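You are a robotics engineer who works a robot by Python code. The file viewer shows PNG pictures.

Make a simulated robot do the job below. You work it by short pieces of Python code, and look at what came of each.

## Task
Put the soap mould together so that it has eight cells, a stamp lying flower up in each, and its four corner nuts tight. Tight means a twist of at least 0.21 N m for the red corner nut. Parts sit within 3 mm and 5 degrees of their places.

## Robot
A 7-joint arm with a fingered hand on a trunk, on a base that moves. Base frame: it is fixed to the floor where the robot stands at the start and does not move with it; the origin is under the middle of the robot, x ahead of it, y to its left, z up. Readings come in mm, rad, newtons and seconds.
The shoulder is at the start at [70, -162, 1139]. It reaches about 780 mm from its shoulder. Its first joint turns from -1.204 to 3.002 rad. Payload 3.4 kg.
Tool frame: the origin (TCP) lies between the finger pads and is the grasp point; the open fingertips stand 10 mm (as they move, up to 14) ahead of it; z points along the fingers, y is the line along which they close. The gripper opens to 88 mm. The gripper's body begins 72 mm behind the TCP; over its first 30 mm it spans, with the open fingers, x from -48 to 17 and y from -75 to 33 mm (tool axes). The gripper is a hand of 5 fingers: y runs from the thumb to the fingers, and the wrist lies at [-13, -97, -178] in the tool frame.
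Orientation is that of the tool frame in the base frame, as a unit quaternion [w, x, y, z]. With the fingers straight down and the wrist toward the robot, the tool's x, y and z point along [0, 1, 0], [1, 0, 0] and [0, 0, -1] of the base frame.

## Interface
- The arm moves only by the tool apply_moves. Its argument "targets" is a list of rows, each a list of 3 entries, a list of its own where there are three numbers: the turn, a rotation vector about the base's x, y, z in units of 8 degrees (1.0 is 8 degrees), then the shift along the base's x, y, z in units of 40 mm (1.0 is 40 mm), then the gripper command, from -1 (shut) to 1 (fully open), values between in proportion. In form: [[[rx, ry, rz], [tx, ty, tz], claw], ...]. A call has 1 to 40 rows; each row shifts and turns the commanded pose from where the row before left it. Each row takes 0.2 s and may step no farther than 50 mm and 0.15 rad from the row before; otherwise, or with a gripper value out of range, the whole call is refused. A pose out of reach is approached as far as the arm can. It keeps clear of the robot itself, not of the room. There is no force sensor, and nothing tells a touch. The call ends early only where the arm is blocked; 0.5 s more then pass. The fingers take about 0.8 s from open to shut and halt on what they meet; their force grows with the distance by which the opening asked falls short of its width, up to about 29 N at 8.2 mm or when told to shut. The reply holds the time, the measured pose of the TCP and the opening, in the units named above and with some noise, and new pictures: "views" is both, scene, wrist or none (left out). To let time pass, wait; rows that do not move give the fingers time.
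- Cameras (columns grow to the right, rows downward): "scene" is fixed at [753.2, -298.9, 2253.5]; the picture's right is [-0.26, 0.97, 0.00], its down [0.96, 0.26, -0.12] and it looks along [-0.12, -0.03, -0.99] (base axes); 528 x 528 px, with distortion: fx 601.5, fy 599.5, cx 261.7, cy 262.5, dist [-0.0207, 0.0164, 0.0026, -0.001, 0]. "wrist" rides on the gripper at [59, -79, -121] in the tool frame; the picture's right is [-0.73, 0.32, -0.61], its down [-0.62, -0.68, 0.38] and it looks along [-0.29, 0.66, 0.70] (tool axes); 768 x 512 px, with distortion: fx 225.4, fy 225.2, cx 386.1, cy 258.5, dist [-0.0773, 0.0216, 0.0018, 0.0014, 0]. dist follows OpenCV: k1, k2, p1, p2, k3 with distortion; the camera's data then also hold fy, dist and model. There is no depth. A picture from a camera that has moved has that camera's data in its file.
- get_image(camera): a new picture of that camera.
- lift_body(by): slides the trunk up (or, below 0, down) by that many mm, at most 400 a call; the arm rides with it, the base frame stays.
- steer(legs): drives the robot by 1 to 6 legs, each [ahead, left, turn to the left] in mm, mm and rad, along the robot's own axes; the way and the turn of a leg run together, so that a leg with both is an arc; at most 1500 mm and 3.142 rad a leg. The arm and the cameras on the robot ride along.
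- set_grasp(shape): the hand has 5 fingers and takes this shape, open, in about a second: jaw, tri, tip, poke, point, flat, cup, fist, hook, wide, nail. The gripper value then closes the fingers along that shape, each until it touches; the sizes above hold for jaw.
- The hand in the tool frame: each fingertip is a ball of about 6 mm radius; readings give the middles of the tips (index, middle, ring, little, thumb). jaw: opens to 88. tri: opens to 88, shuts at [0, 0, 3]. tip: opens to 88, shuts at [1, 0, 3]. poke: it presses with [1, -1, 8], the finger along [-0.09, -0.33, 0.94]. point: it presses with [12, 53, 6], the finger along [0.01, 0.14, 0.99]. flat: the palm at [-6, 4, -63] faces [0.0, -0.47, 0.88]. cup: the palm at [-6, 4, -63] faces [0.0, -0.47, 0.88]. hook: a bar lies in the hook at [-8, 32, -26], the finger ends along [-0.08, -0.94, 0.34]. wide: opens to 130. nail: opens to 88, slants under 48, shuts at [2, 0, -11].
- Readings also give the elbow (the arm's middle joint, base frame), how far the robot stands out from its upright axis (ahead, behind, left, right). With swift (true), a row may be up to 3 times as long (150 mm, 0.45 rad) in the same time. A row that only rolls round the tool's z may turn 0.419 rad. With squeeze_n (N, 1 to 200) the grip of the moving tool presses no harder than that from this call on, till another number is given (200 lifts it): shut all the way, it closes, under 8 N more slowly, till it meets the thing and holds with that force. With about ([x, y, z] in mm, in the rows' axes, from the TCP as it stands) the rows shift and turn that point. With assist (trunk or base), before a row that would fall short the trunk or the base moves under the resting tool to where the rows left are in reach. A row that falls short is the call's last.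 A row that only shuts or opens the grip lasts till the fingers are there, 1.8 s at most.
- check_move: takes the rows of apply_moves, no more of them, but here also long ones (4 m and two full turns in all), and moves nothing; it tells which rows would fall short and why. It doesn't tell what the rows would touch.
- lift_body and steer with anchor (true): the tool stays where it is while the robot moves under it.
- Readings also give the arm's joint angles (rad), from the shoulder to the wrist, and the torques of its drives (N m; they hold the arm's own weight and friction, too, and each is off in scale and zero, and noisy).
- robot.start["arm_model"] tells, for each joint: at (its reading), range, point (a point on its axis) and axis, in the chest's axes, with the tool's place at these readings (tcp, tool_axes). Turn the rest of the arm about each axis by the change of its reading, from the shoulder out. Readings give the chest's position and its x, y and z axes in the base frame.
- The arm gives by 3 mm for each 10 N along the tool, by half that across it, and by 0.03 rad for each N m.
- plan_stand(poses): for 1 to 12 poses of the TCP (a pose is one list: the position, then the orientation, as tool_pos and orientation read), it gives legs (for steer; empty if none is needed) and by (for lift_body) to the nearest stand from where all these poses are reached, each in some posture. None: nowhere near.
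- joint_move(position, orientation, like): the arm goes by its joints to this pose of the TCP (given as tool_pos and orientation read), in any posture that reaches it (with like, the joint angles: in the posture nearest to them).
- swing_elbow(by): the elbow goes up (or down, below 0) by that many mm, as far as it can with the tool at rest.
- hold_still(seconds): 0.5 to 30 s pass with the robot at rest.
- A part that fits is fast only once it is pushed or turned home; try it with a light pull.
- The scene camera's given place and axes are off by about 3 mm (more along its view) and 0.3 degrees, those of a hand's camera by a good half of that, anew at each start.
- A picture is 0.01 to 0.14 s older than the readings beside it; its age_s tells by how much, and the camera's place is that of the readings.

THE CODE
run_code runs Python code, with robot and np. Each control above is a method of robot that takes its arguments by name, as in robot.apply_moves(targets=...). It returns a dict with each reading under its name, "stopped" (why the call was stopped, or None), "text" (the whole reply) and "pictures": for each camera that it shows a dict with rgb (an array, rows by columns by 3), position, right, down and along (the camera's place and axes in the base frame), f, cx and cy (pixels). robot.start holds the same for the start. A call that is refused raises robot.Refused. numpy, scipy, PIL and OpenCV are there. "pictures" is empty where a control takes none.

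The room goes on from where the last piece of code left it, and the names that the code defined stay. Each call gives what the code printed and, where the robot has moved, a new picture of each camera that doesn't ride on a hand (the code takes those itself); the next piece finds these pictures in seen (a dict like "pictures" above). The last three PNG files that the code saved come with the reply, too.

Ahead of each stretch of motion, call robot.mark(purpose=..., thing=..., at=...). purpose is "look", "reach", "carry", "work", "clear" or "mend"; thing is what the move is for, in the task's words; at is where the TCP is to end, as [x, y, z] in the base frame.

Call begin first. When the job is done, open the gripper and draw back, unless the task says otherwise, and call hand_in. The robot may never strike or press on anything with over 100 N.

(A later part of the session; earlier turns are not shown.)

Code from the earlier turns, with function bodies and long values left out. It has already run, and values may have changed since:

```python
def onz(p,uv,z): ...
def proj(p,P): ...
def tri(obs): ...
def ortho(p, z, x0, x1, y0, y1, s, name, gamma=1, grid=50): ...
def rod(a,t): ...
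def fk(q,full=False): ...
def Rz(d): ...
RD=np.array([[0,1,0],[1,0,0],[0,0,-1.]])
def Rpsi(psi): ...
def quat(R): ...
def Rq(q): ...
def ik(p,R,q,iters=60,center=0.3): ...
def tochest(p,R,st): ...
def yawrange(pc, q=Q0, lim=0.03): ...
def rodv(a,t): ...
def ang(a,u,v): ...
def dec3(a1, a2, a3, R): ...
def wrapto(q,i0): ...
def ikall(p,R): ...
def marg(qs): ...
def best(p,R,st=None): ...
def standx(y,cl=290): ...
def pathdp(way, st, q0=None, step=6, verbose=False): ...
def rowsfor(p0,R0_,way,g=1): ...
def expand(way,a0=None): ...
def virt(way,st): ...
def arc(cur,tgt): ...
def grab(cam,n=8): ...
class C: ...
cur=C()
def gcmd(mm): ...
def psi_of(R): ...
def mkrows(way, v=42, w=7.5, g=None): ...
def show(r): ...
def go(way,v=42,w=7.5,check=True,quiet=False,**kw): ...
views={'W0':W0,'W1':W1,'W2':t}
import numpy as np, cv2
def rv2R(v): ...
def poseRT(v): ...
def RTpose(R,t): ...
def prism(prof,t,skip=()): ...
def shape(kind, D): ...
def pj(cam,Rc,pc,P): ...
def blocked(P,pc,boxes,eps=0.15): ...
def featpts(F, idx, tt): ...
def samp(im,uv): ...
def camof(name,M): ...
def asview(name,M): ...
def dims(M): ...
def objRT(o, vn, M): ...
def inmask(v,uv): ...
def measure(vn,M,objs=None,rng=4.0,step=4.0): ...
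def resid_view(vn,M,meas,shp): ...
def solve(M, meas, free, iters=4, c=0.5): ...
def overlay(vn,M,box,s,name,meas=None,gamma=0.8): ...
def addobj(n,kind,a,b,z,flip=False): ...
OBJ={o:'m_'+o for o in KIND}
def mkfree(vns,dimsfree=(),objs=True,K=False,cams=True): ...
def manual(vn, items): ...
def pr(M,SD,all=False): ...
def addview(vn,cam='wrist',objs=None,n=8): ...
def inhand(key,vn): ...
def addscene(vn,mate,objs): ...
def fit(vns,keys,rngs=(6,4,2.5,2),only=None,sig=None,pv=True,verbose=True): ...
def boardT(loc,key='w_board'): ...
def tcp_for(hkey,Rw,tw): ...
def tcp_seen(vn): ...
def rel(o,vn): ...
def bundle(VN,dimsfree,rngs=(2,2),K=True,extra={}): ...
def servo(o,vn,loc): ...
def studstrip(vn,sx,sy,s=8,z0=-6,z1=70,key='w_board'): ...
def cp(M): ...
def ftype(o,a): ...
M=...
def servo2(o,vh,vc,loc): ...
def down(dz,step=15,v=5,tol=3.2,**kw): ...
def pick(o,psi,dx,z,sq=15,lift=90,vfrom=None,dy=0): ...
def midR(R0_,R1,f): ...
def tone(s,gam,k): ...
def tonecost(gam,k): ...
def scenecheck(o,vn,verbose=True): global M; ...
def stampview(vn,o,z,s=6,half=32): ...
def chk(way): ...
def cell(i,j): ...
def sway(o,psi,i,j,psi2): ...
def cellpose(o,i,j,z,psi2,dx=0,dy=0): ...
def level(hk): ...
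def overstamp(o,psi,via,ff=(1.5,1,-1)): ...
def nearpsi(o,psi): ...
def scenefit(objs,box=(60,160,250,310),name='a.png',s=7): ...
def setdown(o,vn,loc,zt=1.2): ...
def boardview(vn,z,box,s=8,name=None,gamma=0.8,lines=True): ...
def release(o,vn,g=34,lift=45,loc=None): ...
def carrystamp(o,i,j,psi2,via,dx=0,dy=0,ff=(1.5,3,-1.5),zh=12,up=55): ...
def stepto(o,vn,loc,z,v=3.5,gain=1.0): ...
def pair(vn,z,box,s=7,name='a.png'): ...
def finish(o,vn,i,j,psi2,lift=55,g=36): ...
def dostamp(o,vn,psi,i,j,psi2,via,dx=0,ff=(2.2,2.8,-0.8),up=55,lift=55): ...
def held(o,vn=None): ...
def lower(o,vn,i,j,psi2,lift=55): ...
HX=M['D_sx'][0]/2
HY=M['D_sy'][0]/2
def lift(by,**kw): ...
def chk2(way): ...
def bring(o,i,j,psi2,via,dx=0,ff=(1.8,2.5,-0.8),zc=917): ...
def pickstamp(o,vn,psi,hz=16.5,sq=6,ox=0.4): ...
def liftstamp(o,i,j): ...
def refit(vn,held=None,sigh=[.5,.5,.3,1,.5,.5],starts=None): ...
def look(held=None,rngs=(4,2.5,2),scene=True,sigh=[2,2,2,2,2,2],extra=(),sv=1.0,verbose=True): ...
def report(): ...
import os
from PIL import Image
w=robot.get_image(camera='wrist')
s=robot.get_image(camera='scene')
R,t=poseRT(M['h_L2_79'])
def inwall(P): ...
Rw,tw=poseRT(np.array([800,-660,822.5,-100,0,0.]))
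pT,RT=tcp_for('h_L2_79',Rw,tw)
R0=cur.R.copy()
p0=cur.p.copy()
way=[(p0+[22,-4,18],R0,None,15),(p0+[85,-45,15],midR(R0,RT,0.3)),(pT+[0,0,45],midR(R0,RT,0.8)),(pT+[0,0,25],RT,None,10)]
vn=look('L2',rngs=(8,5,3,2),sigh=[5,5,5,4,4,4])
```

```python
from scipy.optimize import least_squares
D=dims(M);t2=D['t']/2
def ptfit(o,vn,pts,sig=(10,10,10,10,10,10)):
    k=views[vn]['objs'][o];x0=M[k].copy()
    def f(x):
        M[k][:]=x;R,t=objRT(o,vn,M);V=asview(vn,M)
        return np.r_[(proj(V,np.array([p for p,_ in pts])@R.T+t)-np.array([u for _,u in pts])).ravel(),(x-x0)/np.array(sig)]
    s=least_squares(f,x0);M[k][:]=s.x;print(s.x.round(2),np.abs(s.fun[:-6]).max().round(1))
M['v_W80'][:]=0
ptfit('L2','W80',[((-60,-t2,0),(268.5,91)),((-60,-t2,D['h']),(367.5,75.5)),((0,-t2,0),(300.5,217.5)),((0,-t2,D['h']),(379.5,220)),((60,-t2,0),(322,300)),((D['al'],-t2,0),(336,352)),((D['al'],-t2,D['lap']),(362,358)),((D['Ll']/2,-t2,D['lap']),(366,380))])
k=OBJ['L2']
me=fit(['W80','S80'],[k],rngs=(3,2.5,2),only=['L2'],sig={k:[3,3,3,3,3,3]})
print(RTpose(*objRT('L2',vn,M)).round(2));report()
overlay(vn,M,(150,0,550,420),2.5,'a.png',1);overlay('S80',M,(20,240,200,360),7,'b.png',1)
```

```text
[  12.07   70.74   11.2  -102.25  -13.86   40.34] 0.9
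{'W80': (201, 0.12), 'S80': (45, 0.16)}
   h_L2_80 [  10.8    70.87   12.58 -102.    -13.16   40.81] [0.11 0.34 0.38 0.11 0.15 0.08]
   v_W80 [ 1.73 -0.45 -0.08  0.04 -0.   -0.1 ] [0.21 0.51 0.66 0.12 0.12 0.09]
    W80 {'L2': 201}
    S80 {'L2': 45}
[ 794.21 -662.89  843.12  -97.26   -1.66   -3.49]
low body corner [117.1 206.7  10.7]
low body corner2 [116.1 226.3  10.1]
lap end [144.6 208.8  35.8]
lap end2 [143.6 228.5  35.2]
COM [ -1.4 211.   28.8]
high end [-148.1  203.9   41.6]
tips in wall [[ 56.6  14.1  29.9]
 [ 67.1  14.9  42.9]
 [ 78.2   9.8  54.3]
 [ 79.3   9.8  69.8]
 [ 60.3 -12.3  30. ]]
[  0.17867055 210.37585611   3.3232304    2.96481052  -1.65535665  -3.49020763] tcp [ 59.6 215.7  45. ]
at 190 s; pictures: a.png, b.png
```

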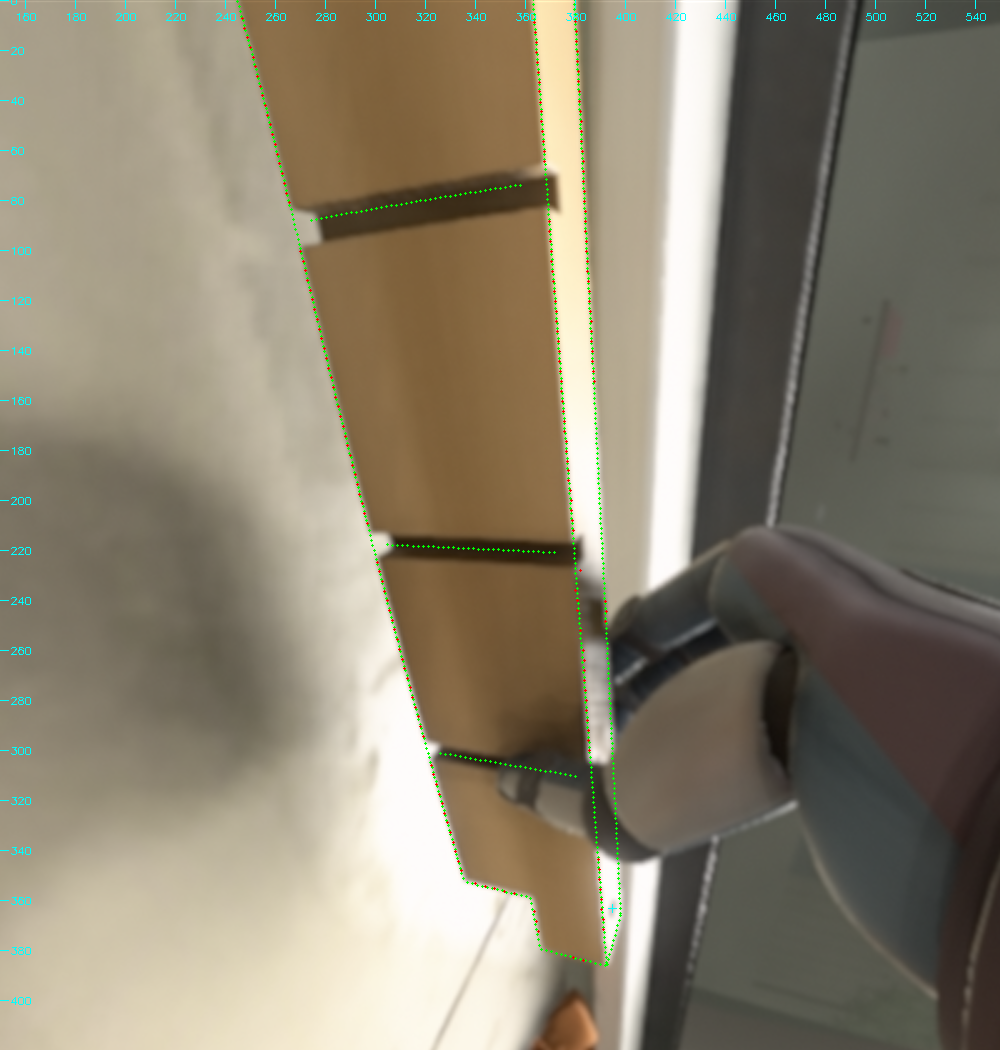

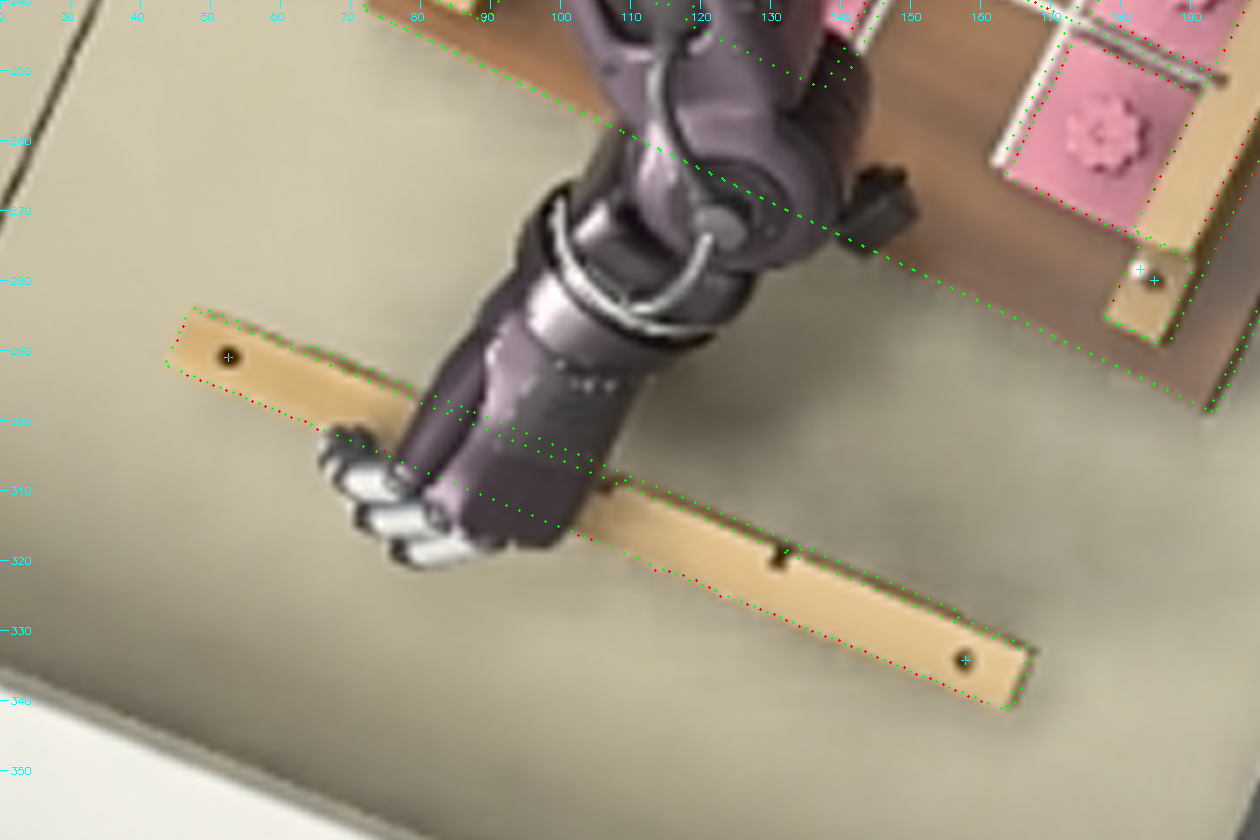

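```python
key=OBJ['L2']
pd,Rd=tcp_for(key,*poseRT(np.array([795,-662,821.9,-97.5,0,-1.0])));ps,Rs=tcp_seen(vn);pc,Rc=views[vn]['cmd']
p=pc+pd-ps;R=Rd@Rs.T@Rc;print(p,ps,pd)
r=go([(p+[0,0,5],R,None,8),(p,R,None,3)],w=2)
vn=look('L2',rngs=(5,3,2),sigh=[3,3,3,3,3,3])
print(RTpose(*objRT('L2',vn,M)).round(2))
overlay(vn,M,(150,0,550,420),2.5,'a.png',1)
```

```text
[ 788.79596781 -720.91510183  860.82773672] [ 788.90340582 -722.33035271  884.77803111] [ 788.07915505 -723.01141253  860.98058514]
t 192.1 pos [785.7, -722.0, 861.8] d [-3.1 -1.1  1. ] psi 6.3 dR [ 0.2  0.1 -0.1] gap 9.8 stopped None
   q [1.3, 1.314, -2.135, 1.389, 0.206, -0.855, 1.248] tq [7.14, 4.31, 3.6, -1.82, -0.49, -0.38, 0.07]
W81 {'W81': (197, 0.17), 'S81': (37, 0.12)} {'W81': 166, 'S81': 37} [173, 167]
   h_L2_81 [  12.37   71.15   13.56 -103.59  -12.58   41.04] [0.13 0.36 0.37 0.09 0.16 0.07]
   v_W81 [ 2.01 -0.43  0.01  0.05  0.03 -0.02] [0.12 0.51 0.88 0.14 0.14 0.06]
   rel [ -1.31 212.09 -15.82   1.96   1.17  -0.68]
[ 796.16 -661.73  823.97  -98.26    1.17   -0.68]
at 192 s; pictures: scene, a.png
```

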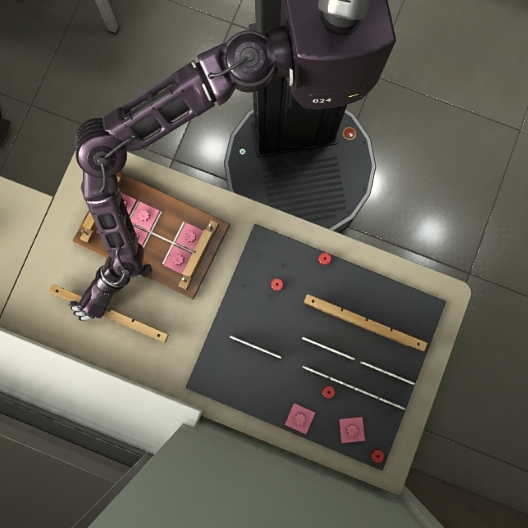

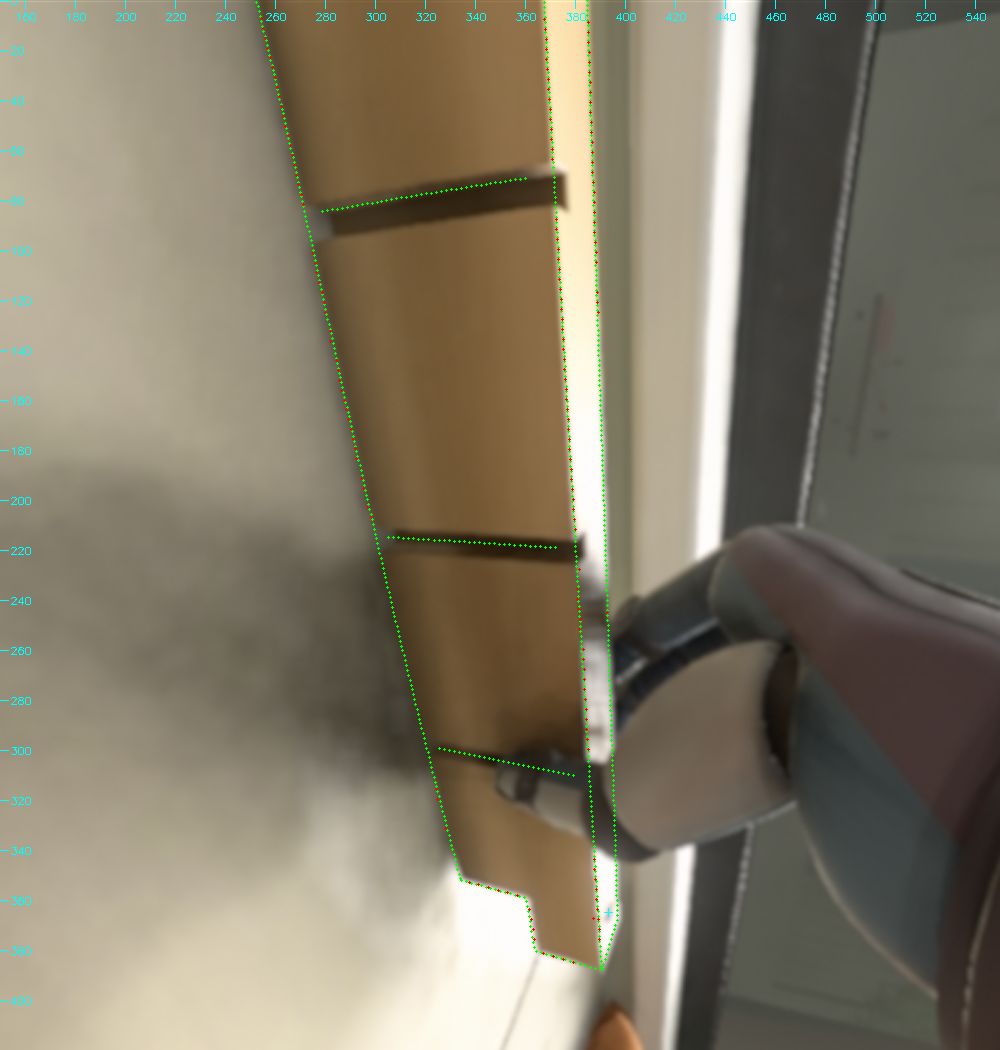

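```python
def ease(p,R,a,b,n,**kw):
    rows,p1,R1,_=mkrows([(p,R,None,1e3)],w=1e3);r0=np.array(rows[0][0]);t0=np.array(rows[0][1])
    rows=[[[float(x) for x in r0/n],[float(x) for x in t0/n],gcmd(a+(b-a)*i/(n-1))] for i in range(n)]
    r=robot.apply_moves(targets=rows,views='none',**kw);cur.p=p1;cur.R=R1;cur.g=gcmd(b);cur.r=r;show(r);return r
r=ease(cur.p+[0,0,-2],cur.R,8,26,7)
print(r['fingertips'])
M['w_L2']=np.array([796,-661.7,822.5,-98.3,0,0.]);OBJ['L2']='w_L2'
vn=look(None,rngs=(6,4,2.5,2),extra=[('L2',[4,4,1,3,4,1])])
Rw,tw=objRT('L2',vn,M);ps,Rs=tcp_seen(vn);print(((np.array(r['fingertips'])@Rs.T+ps-tw)@Rw).round(1))
overlay(vn,M,(150,0,550,420),2.5,'a.png',1)
```

```text
t 194.1 pos [785.7, -722.1, 860.2] d [-3.1 -1.2  1.4] psi 6.4 dR [0.2 0.1 0. ] gap 24.6 stopped None
   q [1.295, 1.307, -2.135, 1.382, 0.204, -0.85, 1.255] tq [6.05, 4.28, 3.08, -1.83, -0.28, -0.22, 0.03]
[[4.9, 19.0, 3.9], [-10.6, 18.6, 4.3], [-22.7, 19.1, -0.4], [-35.3, 21.1, -10.6], [0.7, -19.7, 2.7]]
W82 {'W82': (122, 0.15), 'S82': (34, 0.46)} {'W82': 0, 'S82': 0} [101, 101]
   v_W82 [-1.51  0.22 -0.26 -0.04 -0.01 -0.02] [0.47 0.84 0.69 0.15 0.15 0.15]
   w_L2 [ 791.66 -660.96  822.65  -97.57   -1.77    1.45] [0.28 0.39 0.72 0.1  0.26 0.17]
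[[ 56.7  20.2  34. ]
 [ 67.8  21.6  44.7]
 [ 72.9  22.3  56.6]
 [ 74.2  23.3  72.9]
 [ 68.2 -17.   34.5]]
at 194 s; pictures: scene, a.png
```

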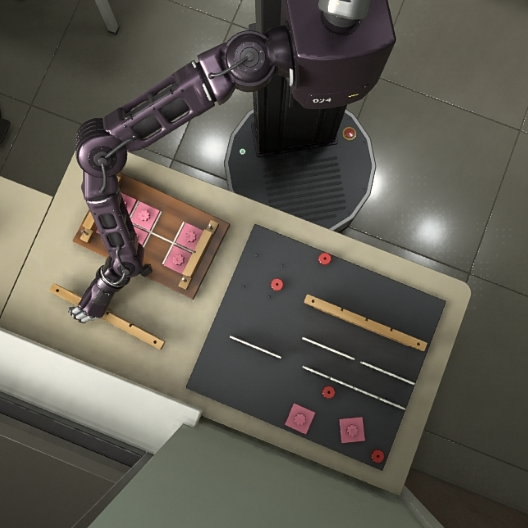

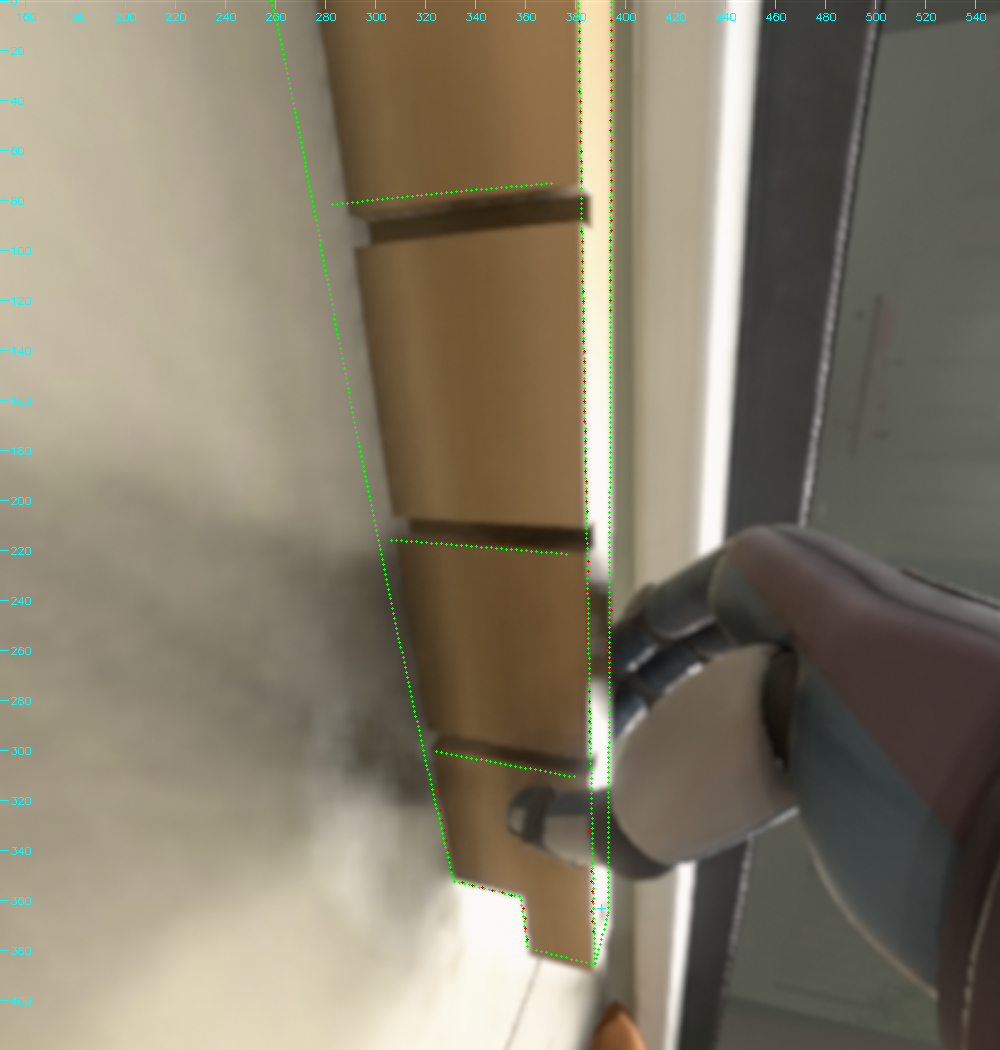

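```python
M['v_W82'][:]=M['v_W81'];M['w_L2'][:]=[800,-662,822.5,-102,0,0]
ptfit('L2','W82',[((-60,-t2,0),(290.5,92)),((-60,-t2,D['h']),(381.5,81)),((0,-t2,0),(307.5,210)),((0,-t2,D['h']),(384,215)),((60,-t2,0),(323,295)),((D['al'],-t2,0),(332,353)),((D['al'],-t2,D['lap']),(359,359)),((D['Ll']/2,-t2,D['lap']),(361,381))],sig=(10,10,1,10,1,1))
me=fit(['W82','S82'],['w_L2'],rngs=(3,2.5,2),only=['L2','board'],sig={'w_L2':[3,3,1,3,1,.3]})
Rw,tw=objRT('L2',vn,M);ps,Rs=tcp_seen(vn);print(((np.array(cur.r['fingertips'])@Rs.T+ps-tw)@Rw).round(1))
overlay(vn,M,(150,0,550,420),2.5,'a.png',1);overlay('S82',M,(20,240,200,360),7,'b.png',1)
for k in ['h_L2_78','h_B_22','h_A_13']: print(k,M[k].round(1))
for v_ in ['W78','W22','W13']:
    o={'W78':'L2','W22':'B','W13':'A'}[v_];R,t=poseRT(M[views[v_]['objs'][o]]);print(v_,np.array(views[v_]['tips']).round(1).tolist());print(((np.array(views[v_]['tips'])@RD.T-t)@R).round(1))
```

```text
[ 805.51 -665.07  820.35 -102.42    0.09   -0.12] 1.0
{'W82': (185, 0.13), 'S82': (120, 0.22)}
   w_L2 [ 802.92 -663.55  820.6  -102.29   -0.23    0.07] [0.21 0.26 0.56 0.06 0.22 0.12]
   v_W82 [ 0.54 -0.32 -0.01 -0.04  0.   -0.03] [0.22 0.48 0.55 0.11 0.12 0.09]
    W82 {'L2': 185}
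    S82 {'L2': 46}
[[ 55.5  16.3  34.3]
 [ 66.7  18.9  44.7]
 [ 71.9  20.4  56.5]
 [ 73.5  22.   72.7]
 [ 70.  -19.9  35.6]]
h_L2_78 [ -3.7  -6.8 -32.6 -98.5  -1.3  -0.2]
h_B_22 [ -2.6  -2.2 -33.3  84.    0.6   0.5]
h_A_13 [ -2.2  -1.5 -31.9 -92.4   4.8  -3.2]
W78 [[5.2, 12.0, 4.1], [-10.3, 11.6, 2.6], [-22.5, 8.4, 1.3], [-35.8, 7.9, -9.9], [1.1, -15.6, 3.1]]
[[-14.1  13.1  28.9]
 [  1.3  15.   30.4]
 [ 13.9  13.6  31.6]
 [ 27.1  14.8  42.8]
 [ -5.9 -13.6  29.3]]
W22 [[5.0, 11.7, 3.8], [-10.0, 10.9, 4.3], [-23.8, 10.0, 0.2], [-35.6, 10.3, -10.2], [0.0, -16.0, 2.0]]
[[  8.4 -13.1  29.7]
 [ -6.6 -13.9  29.1]
 [-20.5 -14.4  33. ]
 [-32.3 -15.8  43.3]
 [  0.5  13.9  31.1]]
W13 [[8.2, 8.3, 3.0], [-9.4, 8.4, 3.3], [-23.7, 7.2, -0.2], [-36.0, 7.3, -9.3], [0.1, -12.1, 1.9]]
[[-8.5 12.5 28.4]
 [ 9.  13.3 27.1]
 [23.6 13.  29.8]
 [36.3 14.3 38.2]
 [ 0.5 -7.4 30.7]]
at 194 s; pictures: a.png, b.png
```

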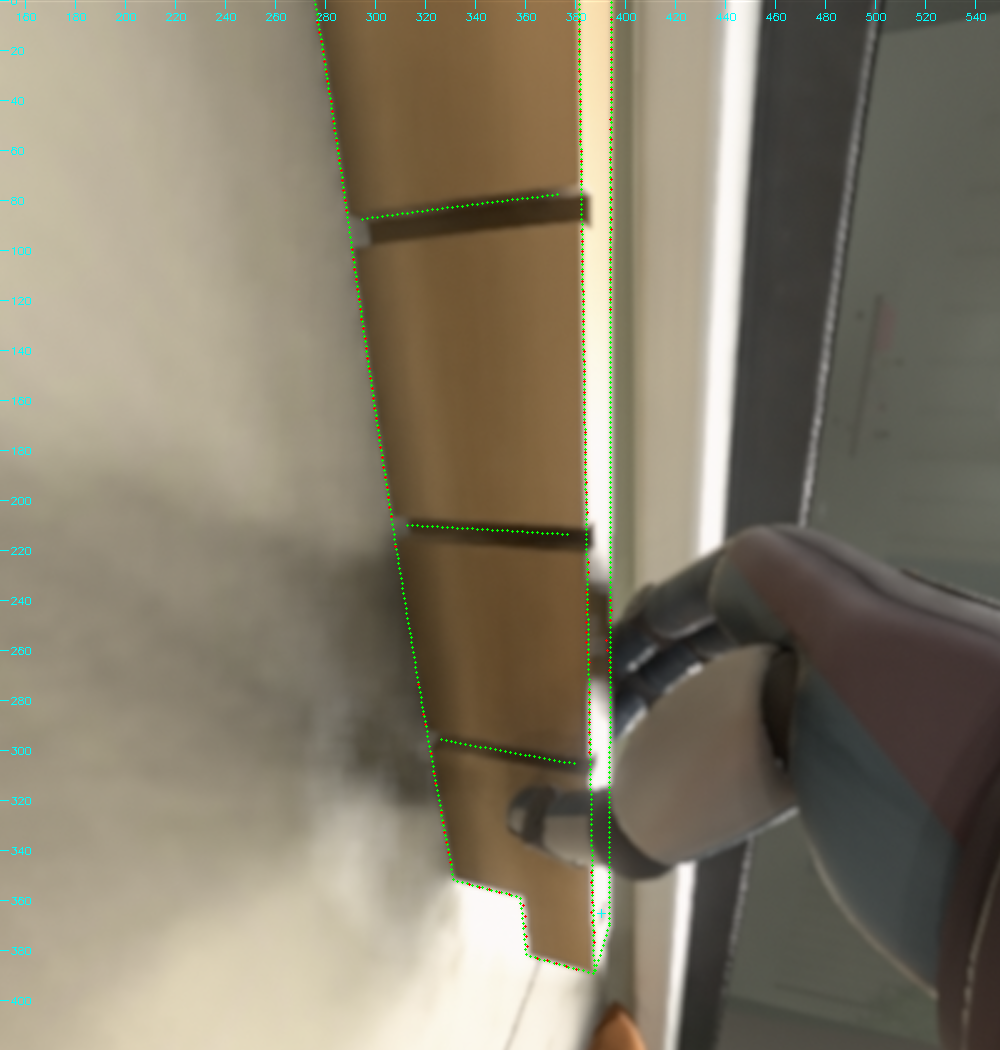

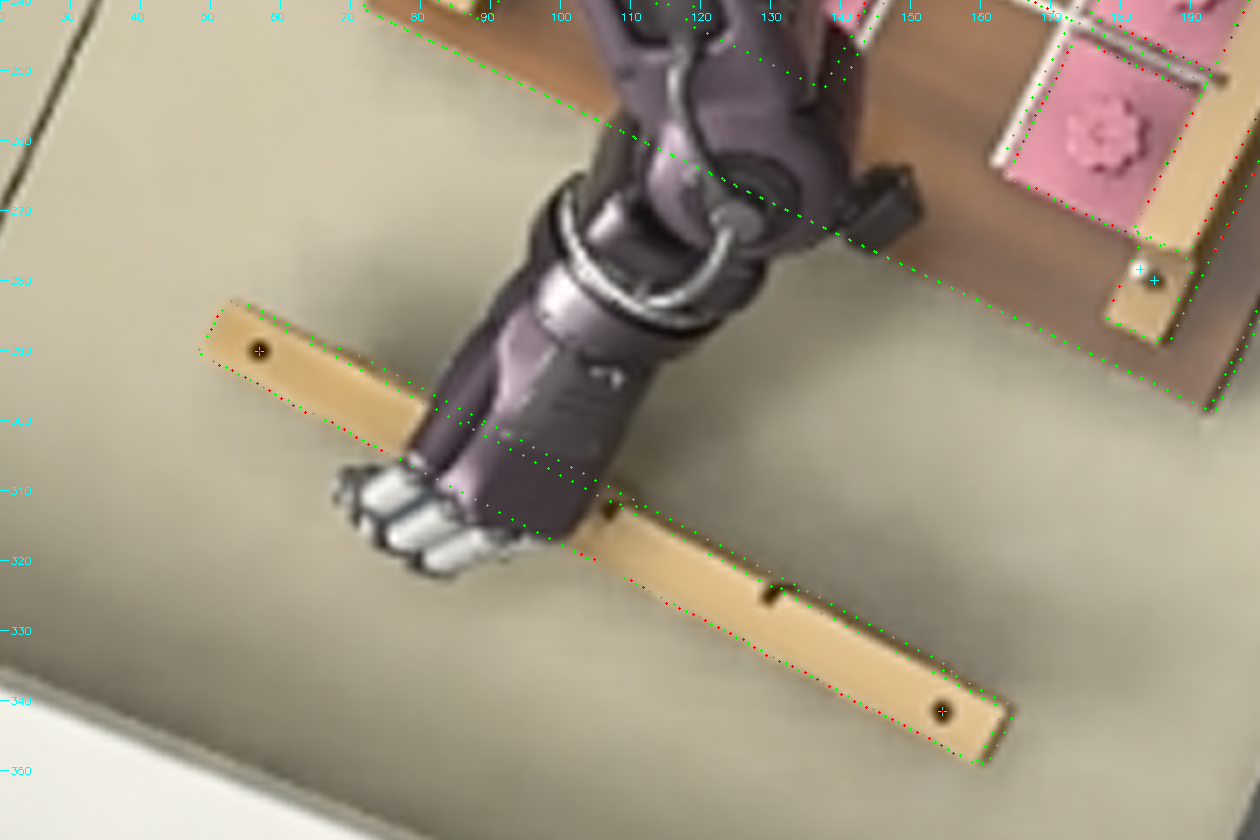

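```python
M['w_L2'][2]=821.5;M['w_L2'][4:]=0
M['h_L2b']=np.array([-3,-8,-31.5,-98,0,0.])
pg,Rg=tcp_for('h_L2b',*poseRT(M['w_L2']));print(pg,psi_of(Rg))
ff=np.array([1.5,1.5,-1])
robot.mark(purpose='mend',thing='long wall',at=[float(x) for x in pg])
R0=cur.R.copy();p0=cur.p.copy()
r=go([(p0+[1,2,3],R0,gcmd(48)),((p0+pg+ff)/2+[0,0,12],midR(R0,Rg,.5),gcmd(54)),(pg+ff,Rg,gcmd(44))],v=16,w=6)
vn=look(None,rngs=(6,4,2.5,2),extra=[('L2',[2,2,1,1,.3,.2])])
Rw,tw=objRT('L2',vn,M);ps,Rs=tcp_seen(vn);print(((np.array(cur.r['fingertips'])@Rs.T+ps-tw)@Rw).round(1))
Rh=Rs@RD;print('in hand',RTpose(Rh.T@Rw,Rh.T@(tw-ps)).round(1))
overlay(vn,M,(0,0,768,512),2,'a.png',1)
```

```text
[ 806.51357581 -655.79511623  853.        ] -4.291232183330327
t 196.5 pos [806.7, -655.5, 853.4] d [-1.3 -1.2  1.4] psi -4.6 dR [ 0.2 -0.  -0.3] gap 44.1 stopped None
   q [1.354, 1.314, -2.08, 1.175, 1.246, -0.318, 0.805] tq [7.05, 3.83, 3.61, -1.84, -0.08, 0.38, 0.05]
W83 {'W83': (312, 0.22), 'S83': (44, 0.18)} {'W83': 0, 'S83': 0} [279, 279]
   v_W83 [ 0.64  0.84  0.92  0.13  0.15 -0.02] [0.16 0.33 0.45 0.11 0.1  0.07]
   w_L2 [ 802.49 -663.14  822.17 -102.25   -0.52   -0.  ] [0.14 0.25 0.48 0.06 0.14 0.13]
[[-16.1  30.1  30. ]
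 [ -2.2  31.5  29.5]
 [ 11.2  34.7  32.8]
 [ 23.8  37.6  42.4]
 [ -3.3 -24.7  29.4]]
in hand [ -3.9  -7.1 -32.1 -97.7  -0.4  -0.2]
at 197 s; pictures: scene, a.png
```

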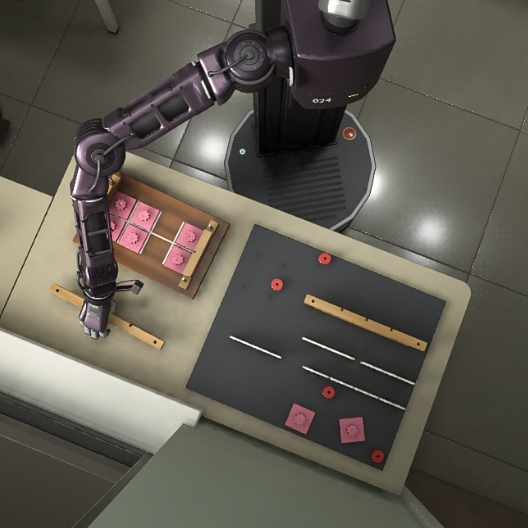

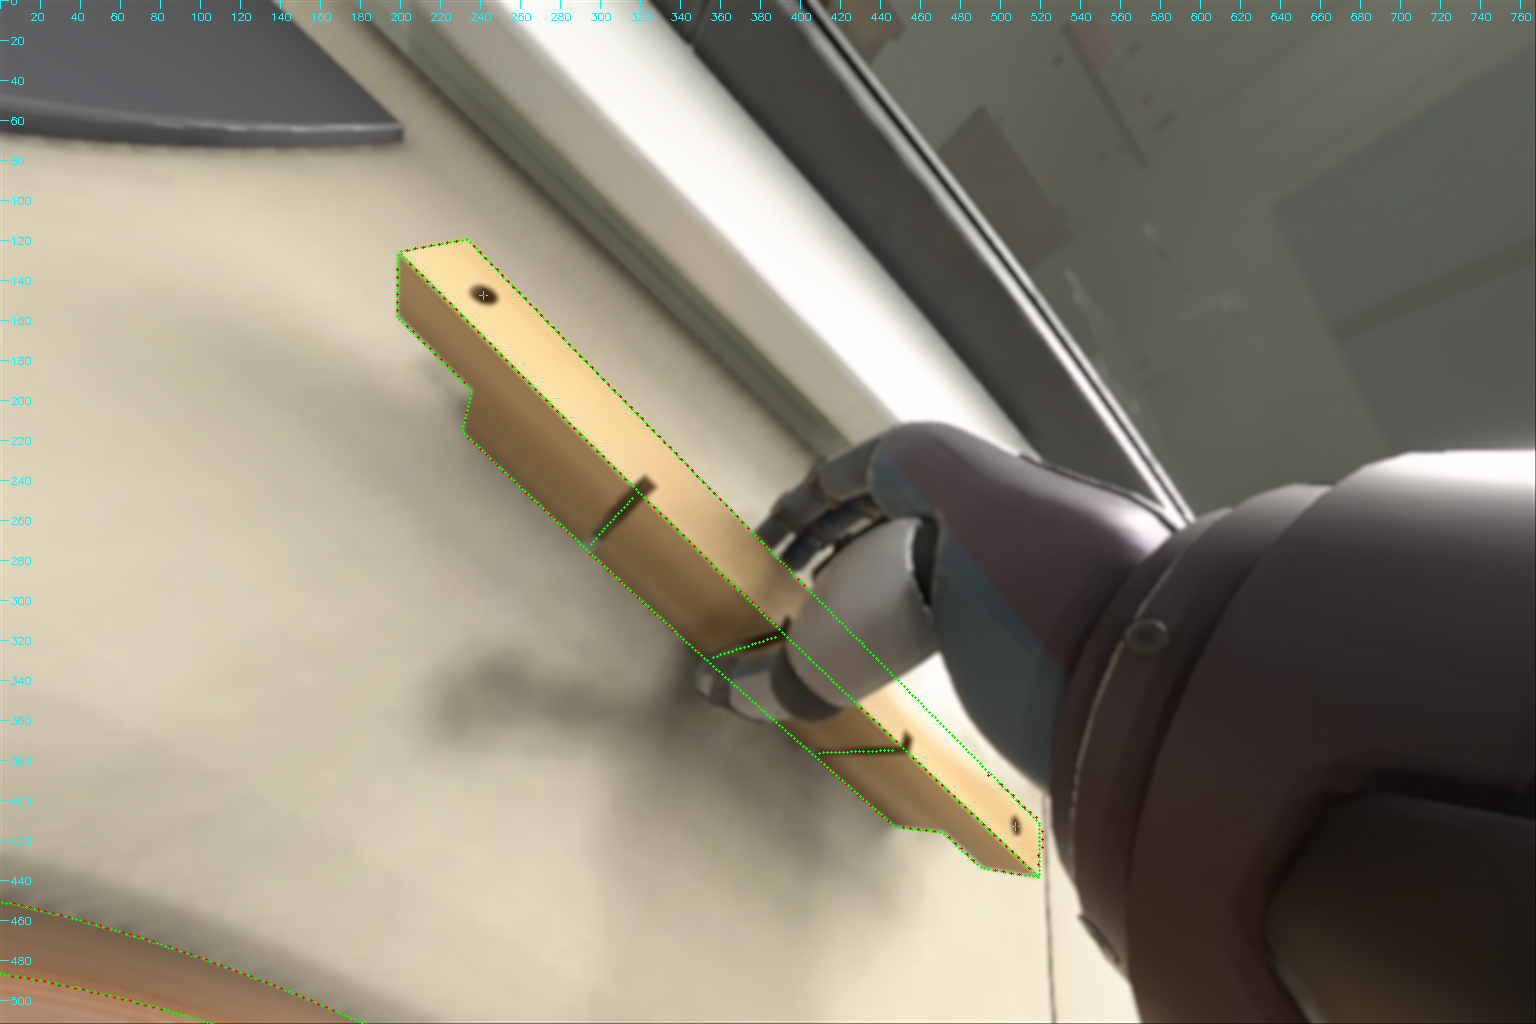

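```python
p=cur.p-3*Rw[:,0]-0.8*Rw[:,1]
go([(p,cur.R,gcmd(32))])
go([(cur.p,cur.R,-1)],squeeze_n=20);print(cur.r['fingertips'])
M['h_L2b']=np.array([-3.6,-9.6,-32.1,-98,0,0.]);OBJ['L2']='h_L2b'
pS,RS=tcp_for('h_L2b',*boardT([0,HY,51,0,0,0],OBJ['board']));print(pS,psi_of(RS))
robot.mark(purpose='carry',thing='long wall',at=[float(x) for x in pS-[0,0,50]])
r=go([(cur.p+[0,0,12],cur.R,None,6),(cur.p+[-25,8,50],cur.R,None,16),(np.array([pS[0]+70,pS[1]-10,pS[2]+8]),RS,None,18)])
vn=look('L2',rngs=(6,4,2.5,2))
print(np.round(RTpose(*objRT('L2',vn,M)),2));report()
overlay(vn,M,(0,0,768,512),2,'a.png',1)
```

```text
t 197.2 pos [806.7, -653.4, 853.2] d [-1.2 -2.2  1.2] psi -4.6 dR [ 0.2 -0.  -0.3] gap 32.8 stopped None
   q [1.356, 1.312, -2.077, 1.183, 1.223, -0.326, 0.827] tq [6.43, 2.9, 3.43, -2.24, 0.04, 0.46, -0.03]
t 198.7 pos [806.6, -653.5, 852.9] d [-1.3 -2.3  0.9] psi -4.5 dR [ 0.2 -0.  -0.2] gap 14.3 stopped None
   q [1.354, 1.312, -2.077, 1.182, 1.223, -0.325, 0.826] tq [7.21, 3.44, 3.52, -1.94, 0.11, 0.46, 0.02]
[[4.3, 12.5, 3.9], [-9.6, 11.7, 3.0], [-23.0, 8.8, 1.0], [-36.3, 9.2, -10.4], [0.8, -13.9, 2.2]]
[ 657.98155669 -627.95821276  922.89187561] -2.2269030952419087
t 201.4 pos [725.3, -639.8, 932.6] d [-2.7 -1.8  1.7] psi -2.6 dR [ 0.   0.2 -0.4] gap 13.6 stopped None
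   q [1.504, 1.696, -1.918, 1.766, 0.953, -0.674, 0.906] tq [3.33, 0.88, 5.42, -0.85, -0.17, 0.53, 0.0]
W84 {'W84': (679, 0.32), 'S84': (44, 0.14)} {'W84': 249, 'S84': 44} [489]
   h_L2_84 [  -2.89  -10.23  -32.54 -101.79    0.02   -0.1 ] [0.1  0.12 0.11 0.05 0.11 0.07]
   v_W84 [ 0.45 -0.69 -0.95 -0.03  0.17 -0.05] [0.13 0.1  0.18 0.05 0.06 0.02]
   rel [  0.08 138.16  60.    -4.18  -0.32  -0.23]
[ 723.16 -649.97  899.79 -104.41   -0.32   -0.23]
low body corner [115.8 119.8  60.5]
low body corner2 [117.3 139.5  60.4]
lap end [144.7 117.9  84. ]
lap end2 [146.2 137.5  83.9]
COM [ -0.  138.3  85.5]
high end [-145.5  149.1  106.6]
tips in wall [[-17.3  12.1  28.7]
 [ -4.   13.4  29.7]
 [ 10.9  13.   32.4]
 [ 23.1  17.2  42.9]
 [ -8.5 -13.   30.4]]
[  0.07803444 138.16060468  59.99664027  -4.18108011  -0.32327037  -0.23454518] tcp [-10.5 139.9  92.5]
at 201 s; pictures: scene, a.png
```

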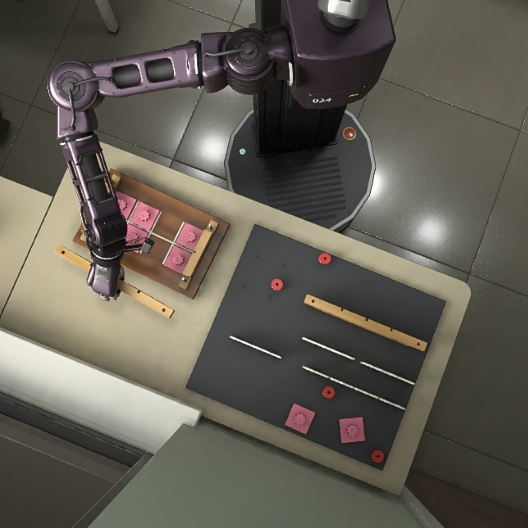

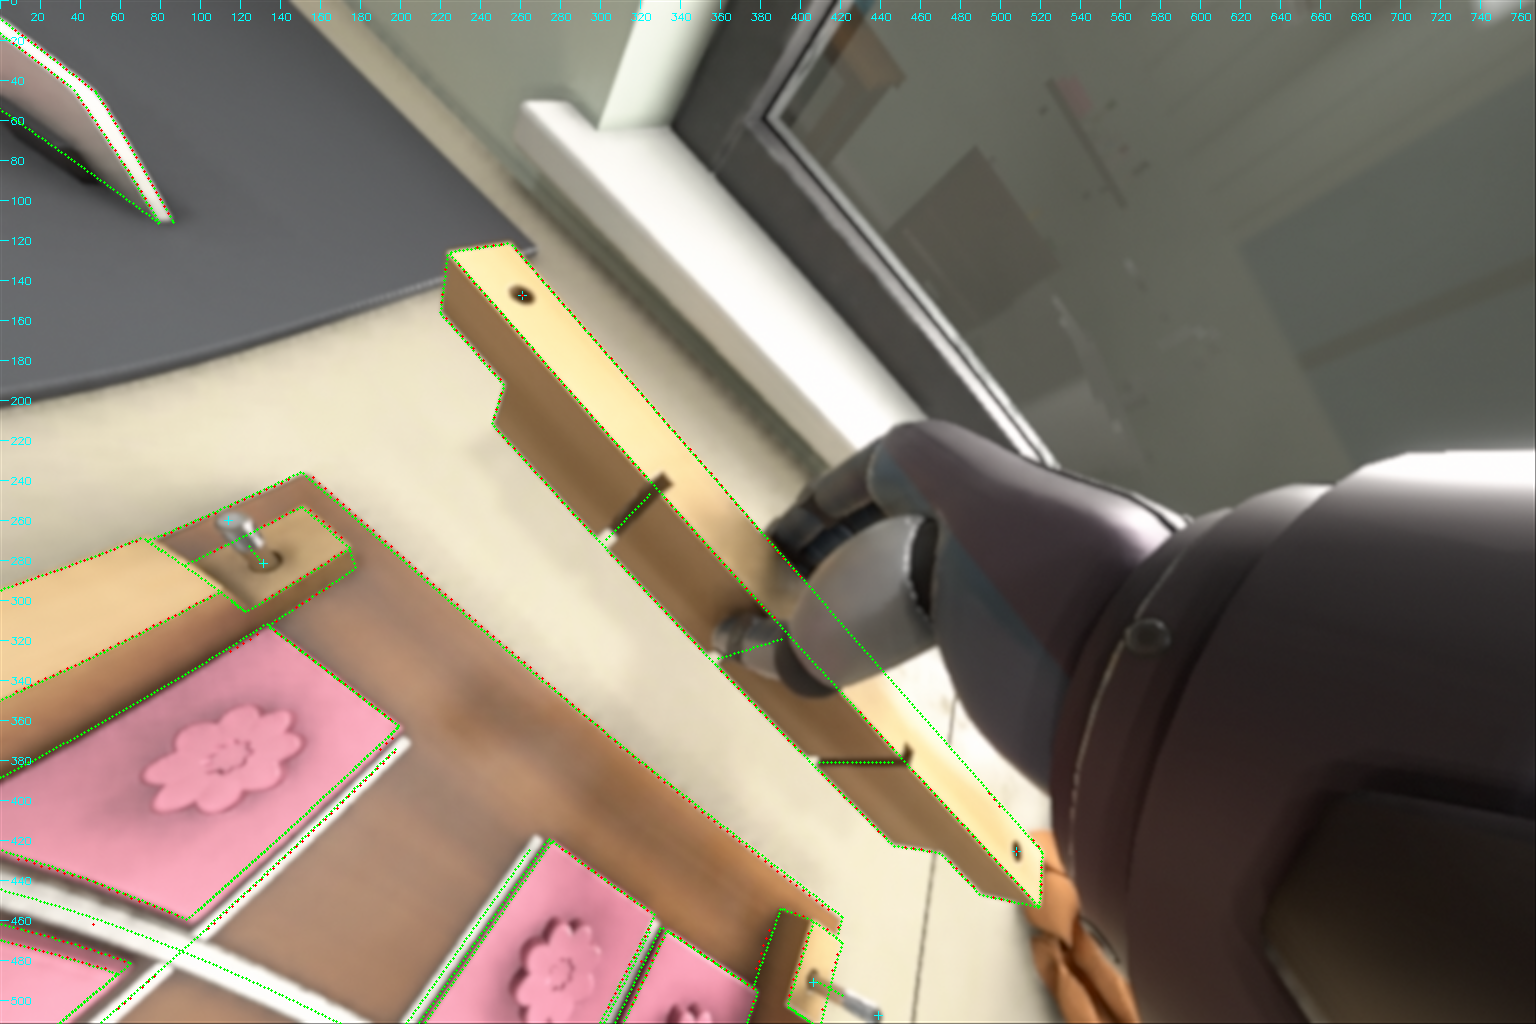

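```python
p,R=servo('L2',vn,[0,HY+0.4,45,0,0,0])
r=go([(p+[6,-1,5],R,None,22),(p,R,None,5)])
vn=look('L2',rngs=(5,3,2))
def holes(o,vn):
    R,t=objRT(o,vn,M);Rb,tb=objRT('board',vn,M)
    for s in(-1,1):
        P=Rb.T@(R@np.array([s*HX,0,D['lap']])+t-tb);print('  hole',P.round(2),'off',(P[:2]-np.sign(P[:2])*[HX,HY]).round(2))
holes('L2',vn);scenecheck('L2',vn)
overlay(vn,M,(0,0,768,512),2,'a.png',1)
```

```text
t 202.8 pos [655.6, -627.0, 917.4] d [-2.7 -1.7  1.5] psi 1.8 dR [ 0.2  0.  -0.2] gap 13.6 stopped None
   q [1.573, 1.873, -2.073, 2.014, 0.74, -0.648, 0.993] tq [1.57, -0.08, 4.99, 0.01, -0.22, 0.44, 0.05]
W85 {'W85': (751, 0.29), 'S85': (21, 0.12)} {'W85': 228, 'S85': 21} [592]
   h_L2_85 [ -2.7  -10.62 -32.62 -99.96  -0.24   0.32] [0.12 0.12 0.11 0.05 0.14 0.07]
   v_W85 [ 0.99 -0.39  0.72 -0.22 -0.1  -0.07] [0.11 0.1  0.11 0.04 0.06 0.02]
   rel [ 0.8  68.54 45.25  2.08  0.19  0.32]
  hole [-127.09   63.81   69.3 ] off [ 1.02 -4.07]
  hole [128.95  73.12  67.86] off [0.85 5.23]
   scene rel [ 0.39 68.58 45.25  2.35  0.19  0.32] board shift [-0.01  0.   -0.26] {'S85': (80, 0.12)}
at 203 s; pictures: scene, a.png
```

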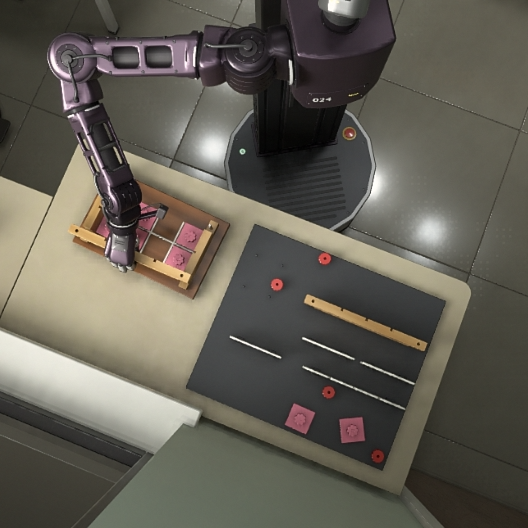

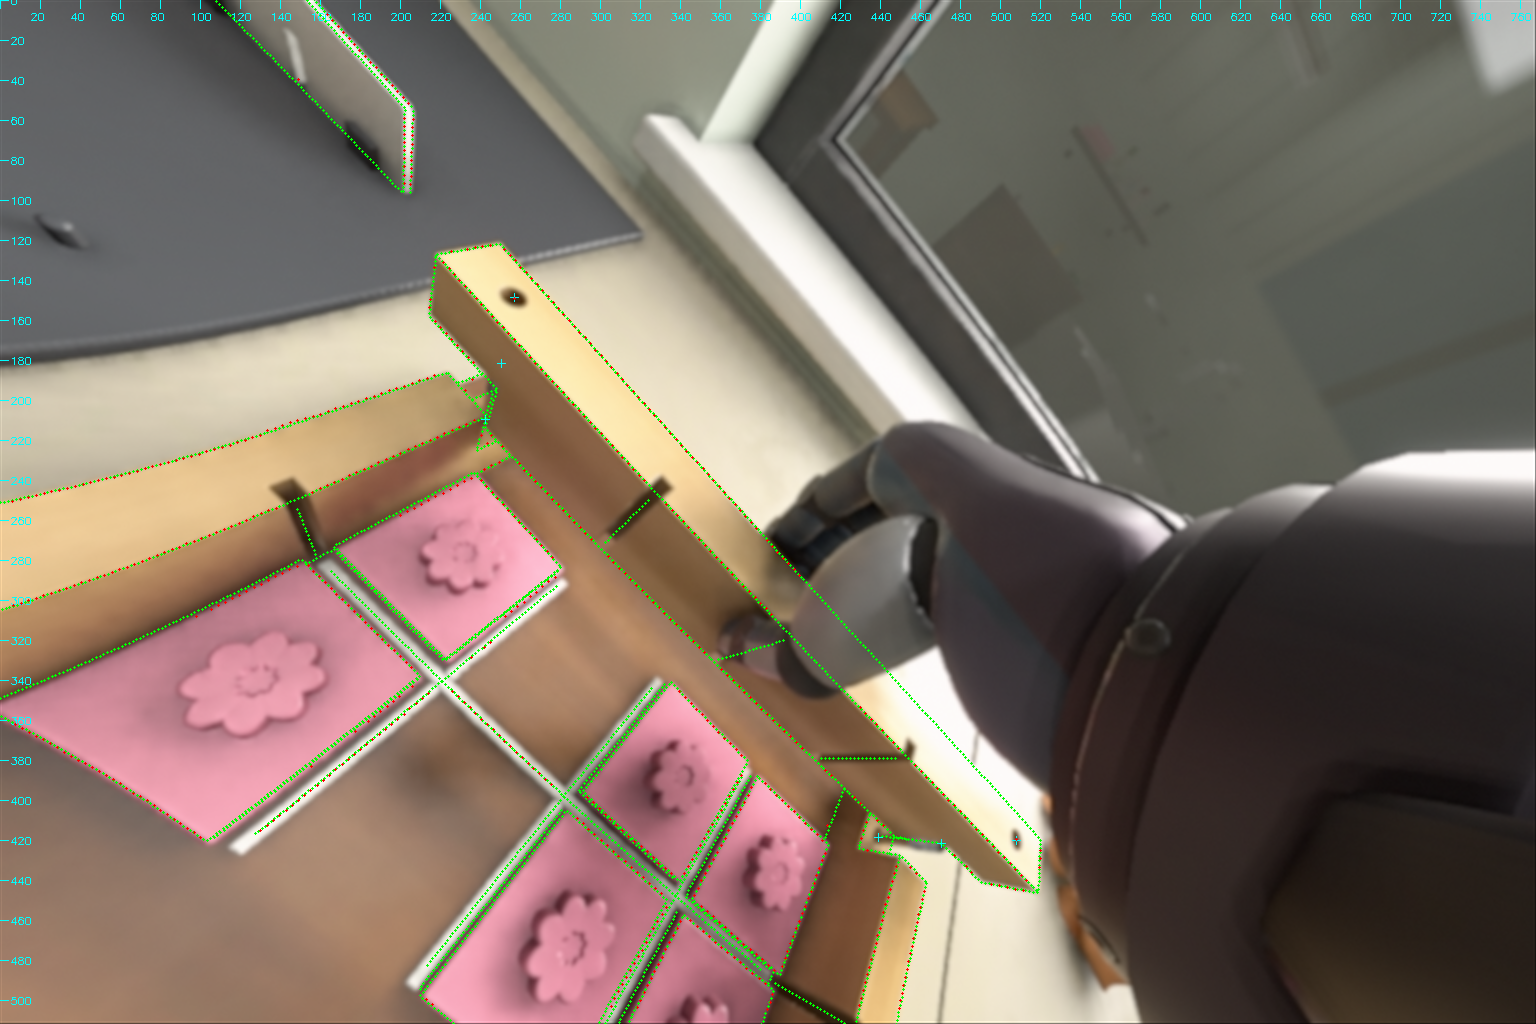

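```python
p,R=servo('L2',vn,[0.1,HY+0.1,41,-0.1,0,0]);print(p-cur.p,psi_of(R)-psi_of(cur.R))
r=go([(p,R,None,2)],w=0.7)
vn=look('L2',rngs=(5,3,2));holes('L2',vn);scenecheck('L2',vn)
overlay(vn,M,(120,90,560,480),3.5,'a.png',1)
```

```text
[ 0.12634466  0.85754131 -4.31441653] -2.179233691456701
t 203.9 pos [655.3, -626.2, 913.4] d [-3.1 -1.7  1.8] psi -0.3 dR [ 0.1  0.1 -0.1] gap 13.6 stopped None
   q [1.587, 1.857, -2.098, 2.018, 0.698, -0.681, 1.066] tq [1.83, 0.16, 4.75, -0.34, -0.29, 0.37, 0.02]
W86 {'W86': (775, 0.35), 'S86': (23, 0.13)} {'W86': 229, 'S86': 23} [580]
   h_L2_86 [ -2.7  -10.67 -32.65 -99.84  -0.26   0.4 ] [0.12 0.12 0.11 0.05 0.14 0.07]
   v_W86 [-0.5   0.54  0.25 -0.11 -0.17  0.23] [0.12 0.09 0.12 0.04 0.07 0.02]
   rel [ 0.24 67.77 41.08  0.25 -0.16  0.13]
  hole [-127.81   67.29   64.7 ] off [ 0.3  -0.59]
  hole [128.4   68.39  64.11] off [0.3  0.51]
   scene rel [-0.47 67.94 41.08  0.58 -0.16  0.13] board shift [-0.09 -0.22 -0.3 ] {'S86': (82, 0.1)}
at 204 s; pictures: scene, a.png
```

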